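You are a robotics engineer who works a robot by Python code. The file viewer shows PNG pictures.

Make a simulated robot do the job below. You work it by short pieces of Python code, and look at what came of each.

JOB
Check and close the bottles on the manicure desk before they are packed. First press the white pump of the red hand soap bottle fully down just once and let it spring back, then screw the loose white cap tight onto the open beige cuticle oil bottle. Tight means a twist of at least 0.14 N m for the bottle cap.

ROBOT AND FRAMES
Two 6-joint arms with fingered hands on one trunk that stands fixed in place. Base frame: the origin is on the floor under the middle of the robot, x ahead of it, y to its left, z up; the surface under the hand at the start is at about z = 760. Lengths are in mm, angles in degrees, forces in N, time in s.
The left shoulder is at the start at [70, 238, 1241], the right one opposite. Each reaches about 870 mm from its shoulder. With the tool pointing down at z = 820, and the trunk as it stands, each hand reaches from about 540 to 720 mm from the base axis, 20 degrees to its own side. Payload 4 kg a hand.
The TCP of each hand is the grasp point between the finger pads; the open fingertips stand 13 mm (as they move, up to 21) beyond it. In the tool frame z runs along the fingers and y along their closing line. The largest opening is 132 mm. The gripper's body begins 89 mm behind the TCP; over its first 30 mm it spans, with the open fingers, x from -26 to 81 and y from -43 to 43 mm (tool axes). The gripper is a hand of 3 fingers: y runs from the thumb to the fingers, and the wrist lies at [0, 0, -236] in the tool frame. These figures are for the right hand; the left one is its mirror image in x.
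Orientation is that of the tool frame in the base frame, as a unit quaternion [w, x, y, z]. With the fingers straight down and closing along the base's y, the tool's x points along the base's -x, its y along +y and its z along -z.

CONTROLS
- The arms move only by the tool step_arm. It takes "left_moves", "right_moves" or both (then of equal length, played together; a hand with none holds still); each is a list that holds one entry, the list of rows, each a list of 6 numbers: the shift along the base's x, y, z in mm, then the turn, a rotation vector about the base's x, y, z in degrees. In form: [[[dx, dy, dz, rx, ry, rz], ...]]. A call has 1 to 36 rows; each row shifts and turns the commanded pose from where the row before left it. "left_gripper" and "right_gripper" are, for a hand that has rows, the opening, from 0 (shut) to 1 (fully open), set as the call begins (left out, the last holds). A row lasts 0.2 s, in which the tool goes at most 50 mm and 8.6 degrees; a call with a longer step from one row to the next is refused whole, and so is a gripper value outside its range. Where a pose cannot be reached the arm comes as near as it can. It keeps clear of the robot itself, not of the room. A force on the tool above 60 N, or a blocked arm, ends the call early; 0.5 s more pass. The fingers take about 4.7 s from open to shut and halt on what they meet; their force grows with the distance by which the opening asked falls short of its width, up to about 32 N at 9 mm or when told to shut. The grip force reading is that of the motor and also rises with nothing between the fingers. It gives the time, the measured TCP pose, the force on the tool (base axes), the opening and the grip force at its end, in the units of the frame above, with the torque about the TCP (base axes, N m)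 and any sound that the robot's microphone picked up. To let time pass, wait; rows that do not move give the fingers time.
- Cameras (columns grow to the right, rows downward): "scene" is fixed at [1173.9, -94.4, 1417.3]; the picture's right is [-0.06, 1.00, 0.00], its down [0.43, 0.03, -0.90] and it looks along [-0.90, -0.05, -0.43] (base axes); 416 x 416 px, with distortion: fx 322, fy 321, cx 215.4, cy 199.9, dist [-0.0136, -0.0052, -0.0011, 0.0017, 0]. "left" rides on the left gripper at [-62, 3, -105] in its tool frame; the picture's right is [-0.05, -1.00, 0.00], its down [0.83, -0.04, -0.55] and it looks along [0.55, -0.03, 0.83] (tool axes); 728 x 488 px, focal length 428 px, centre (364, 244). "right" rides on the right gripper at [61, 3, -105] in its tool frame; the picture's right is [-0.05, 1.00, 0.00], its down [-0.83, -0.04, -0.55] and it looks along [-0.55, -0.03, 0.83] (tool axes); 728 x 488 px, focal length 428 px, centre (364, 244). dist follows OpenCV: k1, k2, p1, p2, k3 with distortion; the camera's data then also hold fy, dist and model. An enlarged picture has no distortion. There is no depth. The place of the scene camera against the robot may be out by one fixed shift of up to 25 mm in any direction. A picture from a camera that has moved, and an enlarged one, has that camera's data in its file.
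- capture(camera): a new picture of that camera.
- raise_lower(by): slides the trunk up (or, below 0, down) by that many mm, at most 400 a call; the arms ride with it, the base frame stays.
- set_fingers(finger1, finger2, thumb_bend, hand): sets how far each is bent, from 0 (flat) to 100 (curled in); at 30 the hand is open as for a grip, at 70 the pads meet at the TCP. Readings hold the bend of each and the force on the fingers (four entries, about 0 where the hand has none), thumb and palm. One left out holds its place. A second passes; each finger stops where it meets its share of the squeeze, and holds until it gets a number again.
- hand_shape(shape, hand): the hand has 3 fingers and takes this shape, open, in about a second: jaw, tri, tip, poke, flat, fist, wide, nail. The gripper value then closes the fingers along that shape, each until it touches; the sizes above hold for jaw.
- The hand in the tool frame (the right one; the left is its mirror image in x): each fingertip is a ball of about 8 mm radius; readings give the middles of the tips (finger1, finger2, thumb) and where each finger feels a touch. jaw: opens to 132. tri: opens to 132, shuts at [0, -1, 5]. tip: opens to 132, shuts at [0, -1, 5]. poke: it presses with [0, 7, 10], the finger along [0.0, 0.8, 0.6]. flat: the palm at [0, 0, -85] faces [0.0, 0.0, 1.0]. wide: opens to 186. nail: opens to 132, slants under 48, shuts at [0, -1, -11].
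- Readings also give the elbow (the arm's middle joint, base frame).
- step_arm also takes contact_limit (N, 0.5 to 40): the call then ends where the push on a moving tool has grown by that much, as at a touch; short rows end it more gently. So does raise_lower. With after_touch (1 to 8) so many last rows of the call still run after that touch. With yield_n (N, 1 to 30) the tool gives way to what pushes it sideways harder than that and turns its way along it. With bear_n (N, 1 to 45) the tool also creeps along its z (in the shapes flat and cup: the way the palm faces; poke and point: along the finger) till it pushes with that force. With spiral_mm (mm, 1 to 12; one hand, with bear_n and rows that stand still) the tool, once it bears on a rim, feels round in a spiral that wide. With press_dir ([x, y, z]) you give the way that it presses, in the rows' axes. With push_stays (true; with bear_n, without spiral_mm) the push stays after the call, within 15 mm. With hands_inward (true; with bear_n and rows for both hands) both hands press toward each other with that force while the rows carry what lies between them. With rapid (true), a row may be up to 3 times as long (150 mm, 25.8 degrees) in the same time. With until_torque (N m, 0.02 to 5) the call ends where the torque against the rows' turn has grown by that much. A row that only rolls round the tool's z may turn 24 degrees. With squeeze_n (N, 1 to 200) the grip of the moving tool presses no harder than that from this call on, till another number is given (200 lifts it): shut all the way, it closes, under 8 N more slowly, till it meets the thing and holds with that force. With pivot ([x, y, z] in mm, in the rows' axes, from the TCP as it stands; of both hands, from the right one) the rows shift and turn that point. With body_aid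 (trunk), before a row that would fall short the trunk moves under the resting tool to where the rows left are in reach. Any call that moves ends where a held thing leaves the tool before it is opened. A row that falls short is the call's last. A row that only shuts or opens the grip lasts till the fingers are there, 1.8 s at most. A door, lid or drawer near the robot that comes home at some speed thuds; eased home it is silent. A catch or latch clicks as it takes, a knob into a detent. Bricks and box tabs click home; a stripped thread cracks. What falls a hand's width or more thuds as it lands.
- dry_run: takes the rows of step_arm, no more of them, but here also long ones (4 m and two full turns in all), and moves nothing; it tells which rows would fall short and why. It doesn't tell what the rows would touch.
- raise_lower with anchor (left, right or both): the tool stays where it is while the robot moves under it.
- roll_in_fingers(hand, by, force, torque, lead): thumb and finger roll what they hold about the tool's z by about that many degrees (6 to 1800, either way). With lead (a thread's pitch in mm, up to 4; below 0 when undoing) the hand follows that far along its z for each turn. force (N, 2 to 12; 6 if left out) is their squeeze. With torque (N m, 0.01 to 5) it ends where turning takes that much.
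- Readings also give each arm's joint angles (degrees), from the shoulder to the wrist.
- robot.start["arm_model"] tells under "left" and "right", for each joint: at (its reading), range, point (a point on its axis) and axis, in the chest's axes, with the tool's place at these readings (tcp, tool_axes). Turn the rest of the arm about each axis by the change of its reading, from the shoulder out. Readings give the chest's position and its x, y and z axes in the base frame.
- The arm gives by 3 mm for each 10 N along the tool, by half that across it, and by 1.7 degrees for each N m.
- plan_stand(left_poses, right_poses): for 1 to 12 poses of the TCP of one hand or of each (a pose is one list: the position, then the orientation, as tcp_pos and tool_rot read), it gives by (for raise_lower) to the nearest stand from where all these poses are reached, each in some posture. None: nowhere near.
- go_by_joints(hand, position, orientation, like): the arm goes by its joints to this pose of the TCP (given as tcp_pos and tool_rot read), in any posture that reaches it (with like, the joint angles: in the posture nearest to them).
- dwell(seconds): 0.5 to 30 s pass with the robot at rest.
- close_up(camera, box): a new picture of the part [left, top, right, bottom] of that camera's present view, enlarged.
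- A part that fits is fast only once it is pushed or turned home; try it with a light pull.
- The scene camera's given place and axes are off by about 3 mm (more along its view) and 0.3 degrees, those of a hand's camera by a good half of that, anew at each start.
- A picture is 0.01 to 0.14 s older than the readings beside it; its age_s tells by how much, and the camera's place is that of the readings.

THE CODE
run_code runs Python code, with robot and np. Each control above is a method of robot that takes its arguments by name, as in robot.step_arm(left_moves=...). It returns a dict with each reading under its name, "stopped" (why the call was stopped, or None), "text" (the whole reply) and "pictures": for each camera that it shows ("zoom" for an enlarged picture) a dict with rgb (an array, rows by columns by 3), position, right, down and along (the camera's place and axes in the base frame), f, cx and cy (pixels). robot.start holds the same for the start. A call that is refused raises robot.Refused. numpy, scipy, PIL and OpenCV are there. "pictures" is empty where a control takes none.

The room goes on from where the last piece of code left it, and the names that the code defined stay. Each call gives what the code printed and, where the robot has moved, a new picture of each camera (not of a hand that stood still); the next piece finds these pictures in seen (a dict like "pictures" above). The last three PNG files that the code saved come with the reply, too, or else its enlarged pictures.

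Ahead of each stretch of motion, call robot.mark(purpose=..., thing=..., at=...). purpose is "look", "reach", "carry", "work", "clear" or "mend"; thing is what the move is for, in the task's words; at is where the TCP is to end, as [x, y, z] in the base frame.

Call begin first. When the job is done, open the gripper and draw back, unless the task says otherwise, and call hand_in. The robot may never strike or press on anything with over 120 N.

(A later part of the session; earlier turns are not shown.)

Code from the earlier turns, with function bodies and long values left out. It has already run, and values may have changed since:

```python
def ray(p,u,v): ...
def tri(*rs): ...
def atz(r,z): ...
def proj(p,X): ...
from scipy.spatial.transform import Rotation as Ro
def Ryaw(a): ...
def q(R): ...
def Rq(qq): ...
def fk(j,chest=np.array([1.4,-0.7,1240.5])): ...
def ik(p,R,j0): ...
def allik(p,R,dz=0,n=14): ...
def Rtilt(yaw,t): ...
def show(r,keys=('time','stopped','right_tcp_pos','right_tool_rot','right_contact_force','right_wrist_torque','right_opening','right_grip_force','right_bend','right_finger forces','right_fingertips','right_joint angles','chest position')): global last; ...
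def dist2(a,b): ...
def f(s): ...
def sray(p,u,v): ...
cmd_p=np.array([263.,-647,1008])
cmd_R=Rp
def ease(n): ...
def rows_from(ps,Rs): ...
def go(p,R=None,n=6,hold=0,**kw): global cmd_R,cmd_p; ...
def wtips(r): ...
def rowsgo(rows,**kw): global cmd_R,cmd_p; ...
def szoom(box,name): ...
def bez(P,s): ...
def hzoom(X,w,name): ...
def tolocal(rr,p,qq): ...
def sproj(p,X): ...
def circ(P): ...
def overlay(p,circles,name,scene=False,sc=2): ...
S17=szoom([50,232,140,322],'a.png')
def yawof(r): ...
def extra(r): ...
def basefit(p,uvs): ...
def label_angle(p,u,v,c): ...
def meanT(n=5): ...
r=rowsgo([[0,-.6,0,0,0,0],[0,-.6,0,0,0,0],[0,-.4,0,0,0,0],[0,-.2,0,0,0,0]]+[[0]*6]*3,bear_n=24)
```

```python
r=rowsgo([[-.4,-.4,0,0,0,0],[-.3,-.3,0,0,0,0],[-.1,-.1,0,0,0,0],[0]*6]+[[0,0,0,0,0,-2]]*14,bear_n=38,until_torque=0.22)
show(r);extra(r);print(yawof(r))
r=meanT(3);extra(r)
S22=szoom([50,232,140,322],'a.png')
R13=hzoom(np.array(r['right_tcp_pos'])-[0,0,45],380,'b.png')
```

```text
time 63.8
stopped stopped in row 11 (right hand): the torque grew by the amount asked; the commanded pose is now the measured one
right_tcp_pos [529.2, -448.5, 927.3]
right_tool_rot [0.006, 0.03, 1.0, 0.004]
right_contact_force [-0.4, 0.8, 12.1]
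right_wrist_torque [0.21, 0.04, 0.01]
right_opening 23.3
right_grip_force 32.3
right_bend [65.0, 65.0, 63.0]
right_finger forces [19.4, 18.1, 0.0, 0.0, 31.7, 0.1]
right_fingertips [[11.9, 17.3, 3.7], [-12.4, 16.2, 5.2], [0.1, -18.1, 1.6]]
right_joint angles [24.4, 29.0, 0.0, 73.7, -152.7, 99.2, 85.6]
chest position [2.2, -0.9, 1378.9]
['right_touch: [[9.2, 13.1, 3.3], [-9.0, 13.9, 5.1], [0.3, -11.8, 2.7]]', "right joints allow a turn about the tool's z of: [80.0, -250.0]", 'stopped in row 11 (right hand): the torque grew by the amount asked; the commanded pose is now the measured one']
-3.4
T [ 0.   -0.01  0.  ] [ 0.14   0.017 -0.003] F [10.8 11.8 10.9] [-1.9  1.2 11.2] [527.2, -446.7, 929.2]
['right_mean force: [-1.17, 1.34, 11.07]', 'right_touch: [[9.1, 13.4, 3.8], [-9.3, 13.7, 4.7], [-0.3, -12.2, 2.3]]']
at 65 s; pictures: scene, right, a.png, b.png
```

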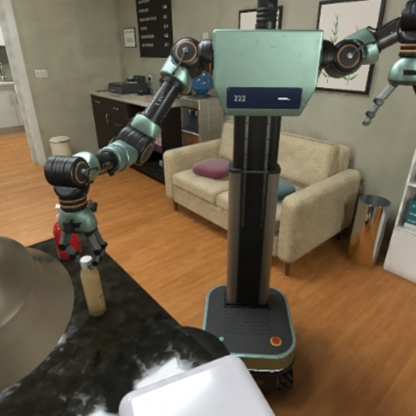

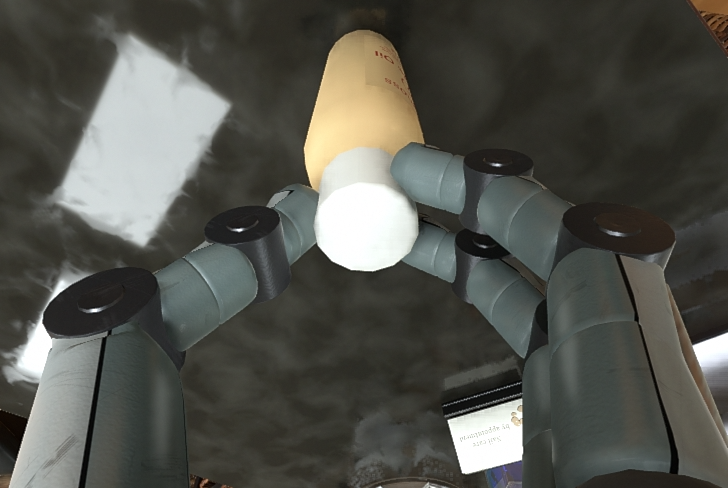

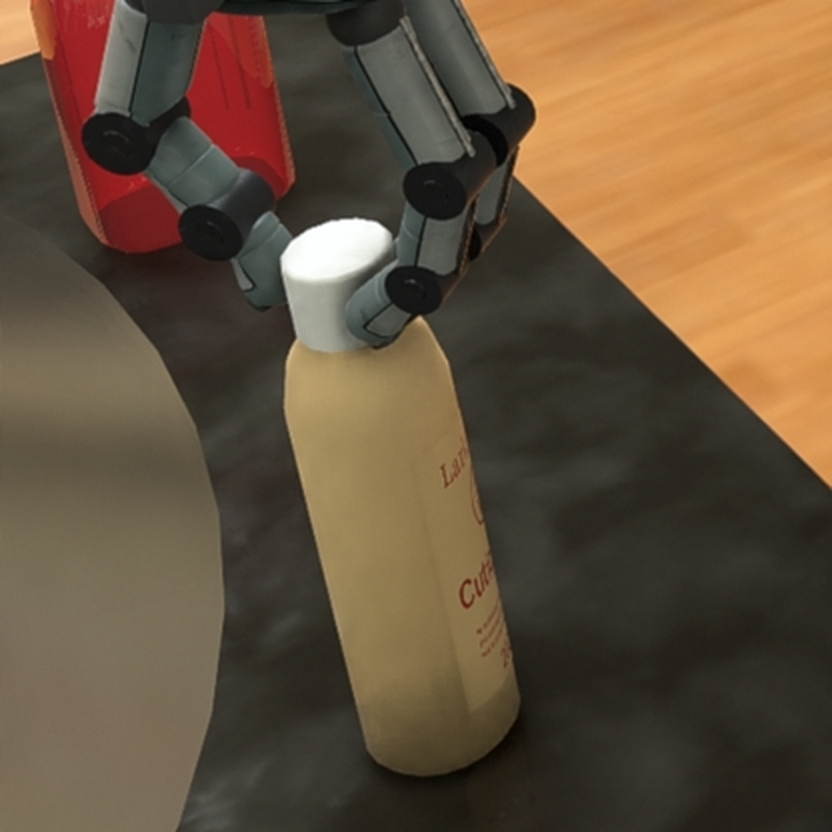

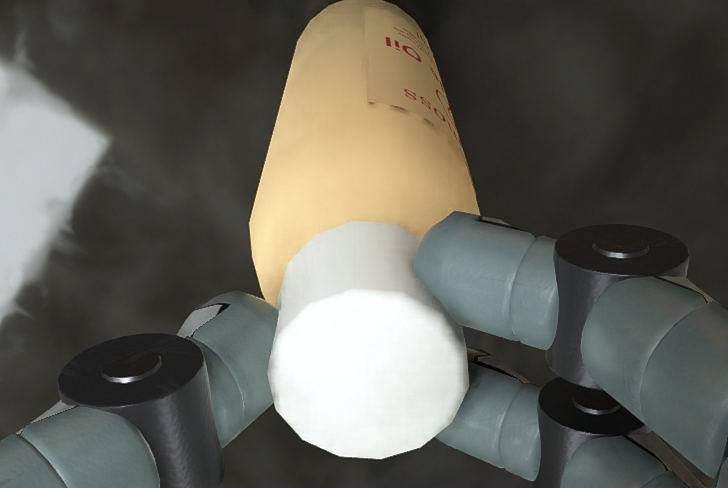

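```python
robot.mark(purpose='work',thing='white cap on the beige cuticle oil bottle',at=[524,-445.6,927])
r=rowsgo([[-1.1,.2,0,0,0,0]]*3+[[0]*6]*2,bear_n=22);print(r['right_tcp_pos'],r['right_mean force'],r['right_wrist_torque'])
e=np.clip(np.array([524.2,-445.6])-r['right_tcp_pos'][:2],-2,2)*0.7+[-.6,-1.0]
r=rowsgo([[e[0]/3,e[1]/3,0,0,0,0]]*3+[[0]*6]*2,bear_n=38);print(r['right_tcp_pos'],r['right_mean force'],r['right_wrist_torque'],yawof(r))
R14=hzoom(np.array(r['right_tcp_pos'])-[0,0,45],380,'c.png')
for i,a in enumerate((3,2,1.5,1.5,1.5,1.5)):
    r=rowsgo([[0,0,0,0,0,-a/2]]*2,bear_n=38);print(r['right_tcp_pos'],r['right_contact_force'],r['right_wrist_torque'],yawof(r),r['stopped'])
    if r['right_wrist_torque'][2]>=0.22 or r['stopped']: break
extra(r)
r=meanT(3);extra(r)
S23=szoom([50,232,140,322],'a.png')
R15=hzoom(np.array(r['right_tcp_pos'])-[0,0,45],380,'b.png')
```

```text
[524.0, -446.3, 927.3] [-2.07, 1.44, 21.76] [0.12, -0.01, 0.0]
[524.0, -446.6, 925.3] [-3.39, 1.86, 36.67] [0.15, 0.02, 0.0] -3.4
[524.1, -446.5, 925.2] [-2.5, 2.3, 38.2] [0.24, 0.04, 0.23] -6.1 None
['right_touch: [[7.9, 12.4, 4.7], [-8.9, 12.7, 3.8], [-0.3, -12.2, 2.6]]', "right joints allow a turn about the tool's z of: [80.0, -260.0]"]
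T [0.17 0.11 0.14] [0.213 0.037 0.14 ] F [38.2 37.2 36.6] [-2.7  2.5 37.3] [524.3, -446.4, 925.3]
['right_mean force: [-2.8, 2.19, 37.46]', 'right_touch: [[8.8, 13.0, 3.8], [-8.6, 13.7, 4.0], [-0.1, -11.9, 2.1]]']
at 70 s; pictures: scene, left, c.png, a.png, b.png
```

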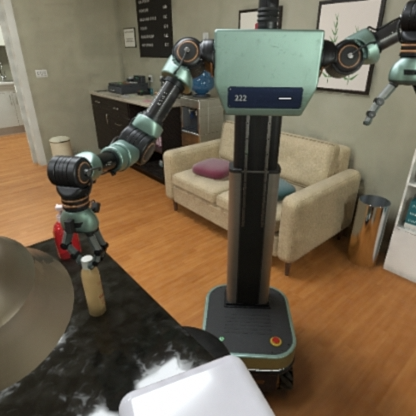

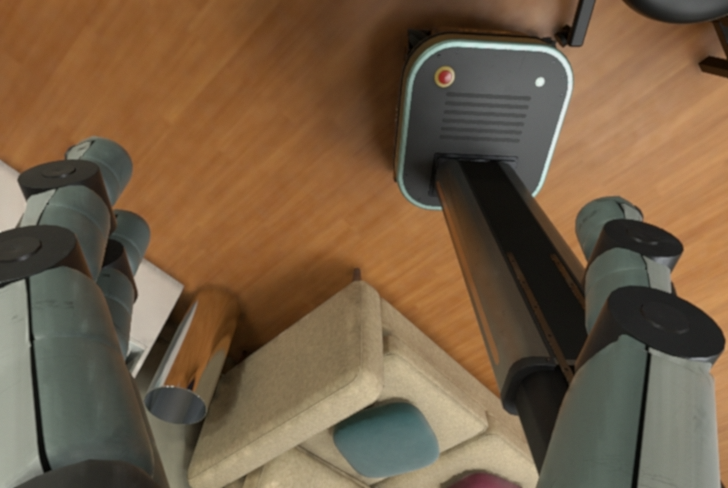

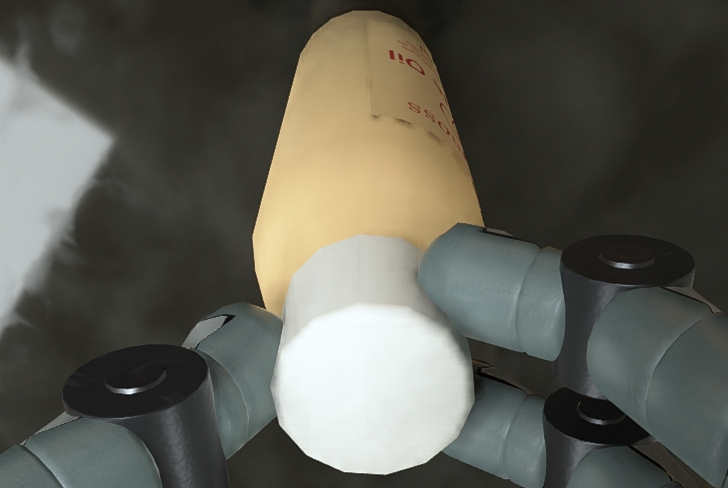

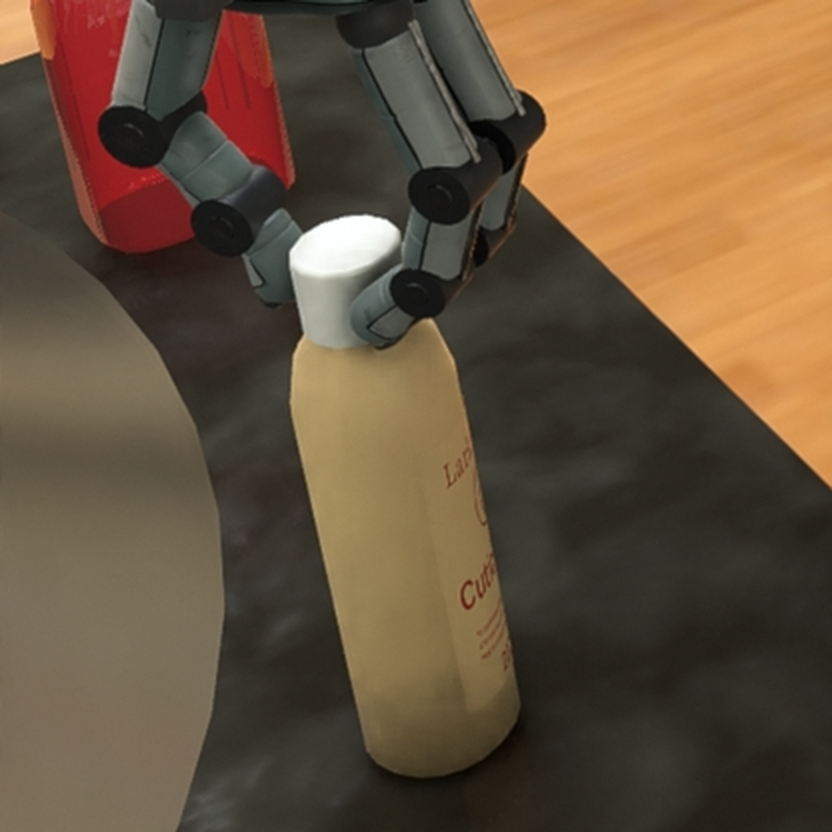

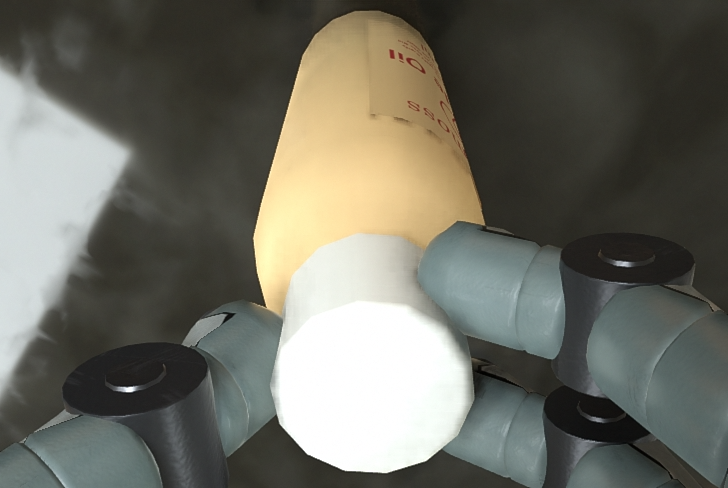

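```python
robot.mark(purpose='clear',thing='white cap on the beige cuticle oil bottle',at=[505,-440,1010])
r=rowsgo([[.2,.9,0,0,0,0],[.2,.8,0,0,0,0],[.1,.6,0,0,0,0],[0,.4,0,0,0,0],[0,.3,0,0,0,0]]+[[0]*6]*3,bear_n=1)
print(r['right_tcp_pos'],r['right_contact_force'],r['right_wrist_torque'],yawof(r),r['stopped'])
if r['right_contact_force'][2]<5 and np.hypot(r['right_tcp_pos'][0]-524,r['right_tcp_pos'][1]+446)<5:
    r=rowsgo([[0]*6],right_gripper=0.42);show(r)
S24=szoom([50,232,140,322],'a.png')
```

```text
[523.2, -445.1, 928.3] [1.7, 0.1, 0.6] [0.1, -0.03, -0.03] -6.7 None
time 73.3
stopped None
right_tcp_pos [524.0, -445.2, 926.1]
right_tool_rot [0.004, 0.058, 0.998, -0.001]
right_contact_force [-0.5, 0.3, 0.0]
right_wrist_torque [0.0, -0.03, 0.02]
right_opening 54.4
right_grip_force 0.2
right_bend [54.0, 53.0, 53.0]
right_finger forces [0.1, 0.1, 0.0, 0.0, 0.0, 0.0]
right_fingertips [[12.4, 35.2, 5.1], [-12.0, 34.9, 5.1], [-0.4, -36.1, 3.6]]
right_joint angles [23.3, 28.9, 0.0, 75.3, -153.1, 99.7, 89.5]
chest position [2.3, -0.6, 1379.3]
at 73 s; pictures: scene, right, left, a.png
```

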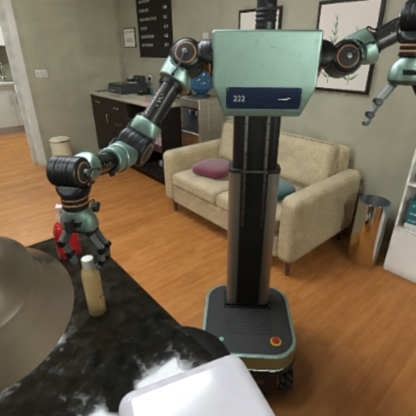

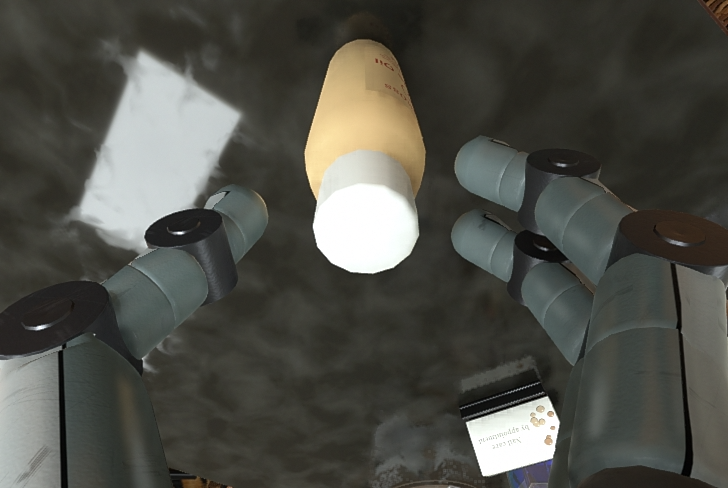

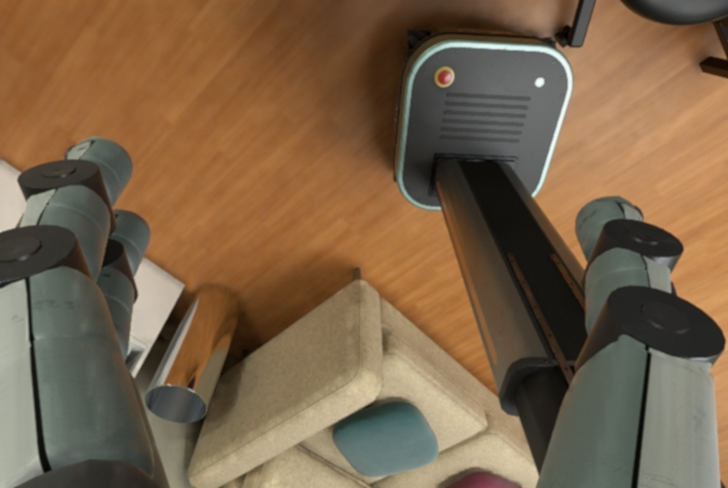

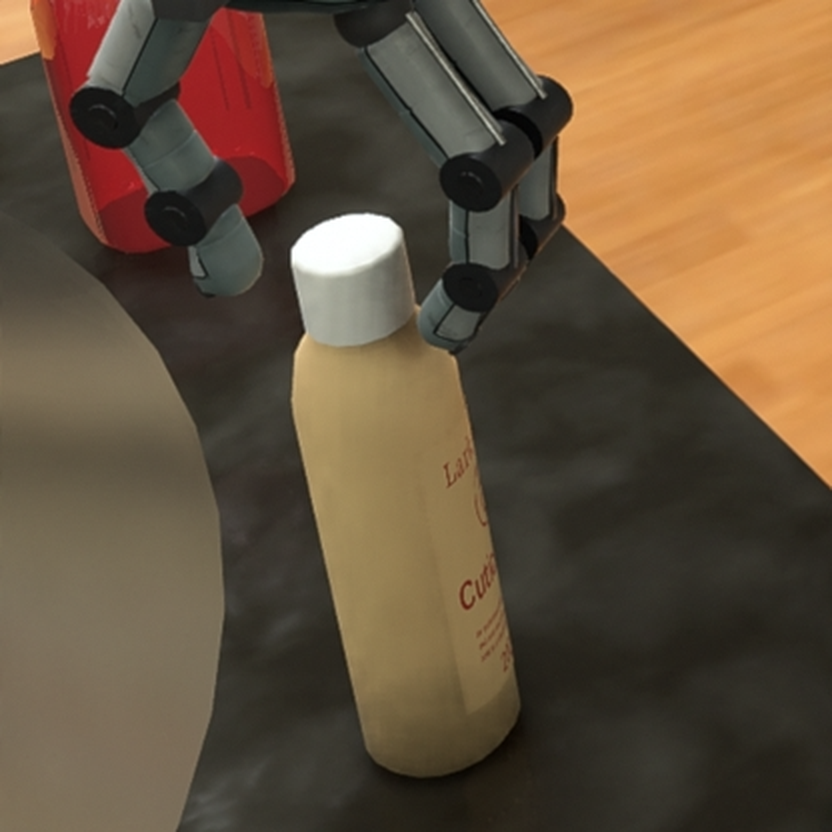

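```python
n=9;e=ease(n);end=cmd_p+[-20,10,125];rv=np.radians([-7,-11,0])
rows=rows_from([bez([cmd_p,cmd_p+[0,0,70],end],a) for a in e],[Ro.from_rotvec(rv*a*a)*cmd_R for a in e])
d=robot.dry_run(right_moves=[rows])['text'];print(d)
if d.startswith('every'):
    robot.mark(purpose='clear',thing='white cap on the beige cuticle oil bottle',at=end.round().tolist())
    r=rowsgo(rows,right_gripper=1.0);show(r);extra(r)
    S25=szoom([50,232,140,322],'a.png');S26=szoom([30,190,120,280],'b.png')
```

```text
every row is in reach
right fingertips at the last pose, as now bent (base frame): [[498.0, -400.0, 1041.0], [522.0, -402.0, 1046.0], [501.0, -471.0, 1052.0]]
time 75.5
stopped None
right_tcp_pos [504.7, -434.4, 1053.3]
right_tool_rot [0.105, 0.057, 0.991, -0.056]
right_contact_force [0.5, 0.5, -0.5]
right_wrist_torque [0.0, -0.01, -0.02]
right_opening 131.4
right_grip_force 0.0
right_bend [30.0, 30.0, 30.0]
right_finger forces [0.0, 0.0, 0.0, 0.0, 0.0, 0.1]
right_fingertips [[10.9, 74.2, 5.2], [-11.6, 73.3, 5.3], [0.4, -74.7, 4.1]]
right_joint angles [16.6, 39.7, 0.0, 105.9, -145.6, 108.0, 104.2]
chest position [2.0, -0.6, 1379.3]
["right joints allow a turn about the tool's z of: [60.0, -270.0]"]
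at 76 s; pictures: scene, right, a.png, b.png
```

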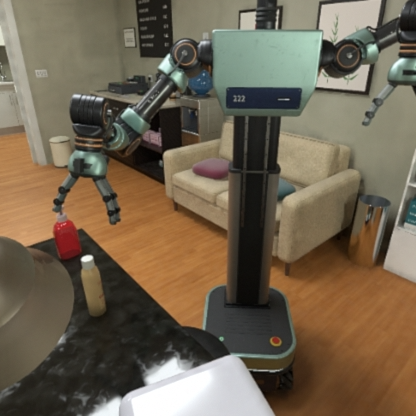

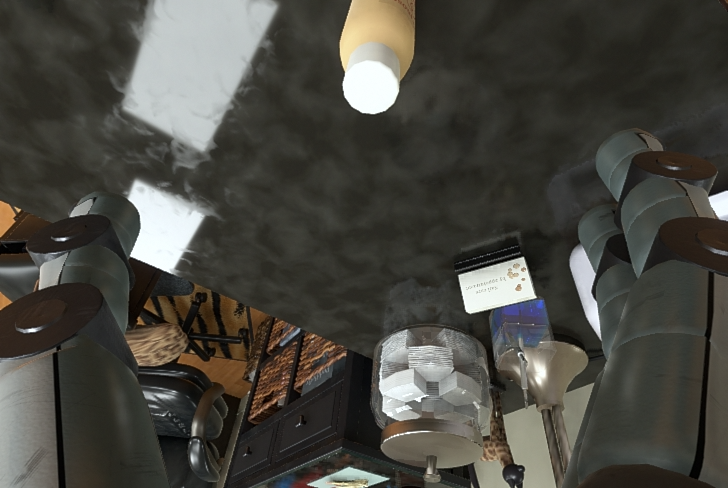

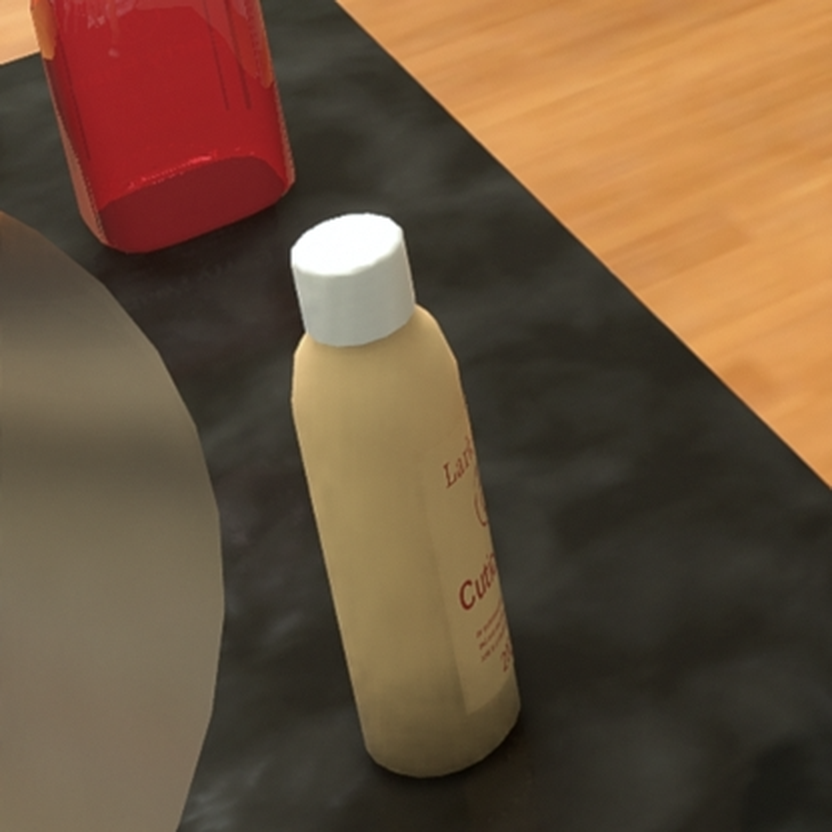

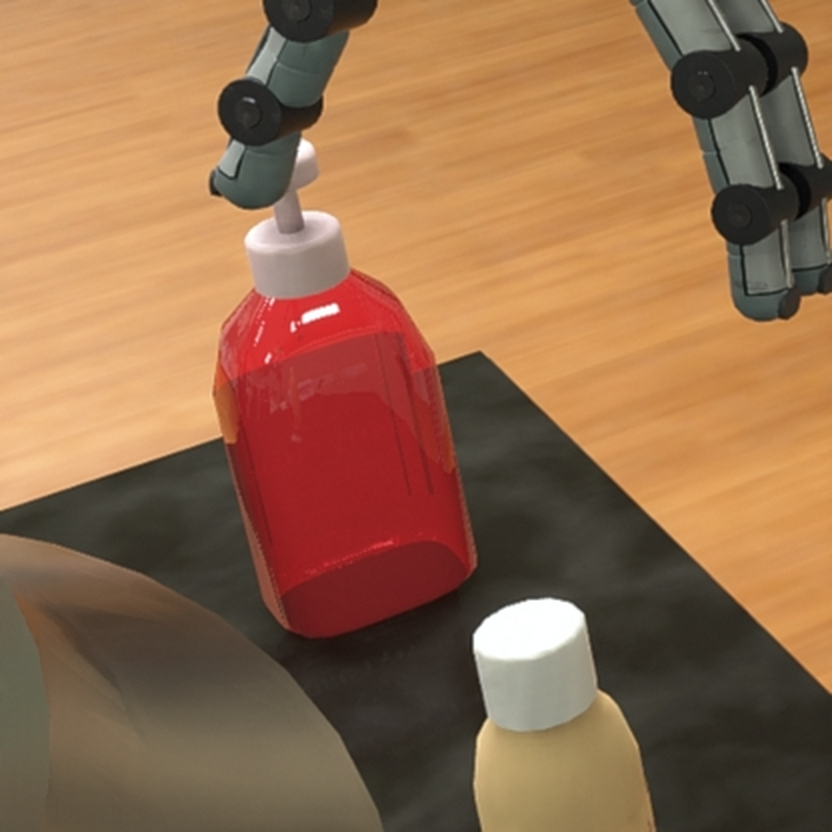

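Request:
hand_in()

```text
Handed in.
```

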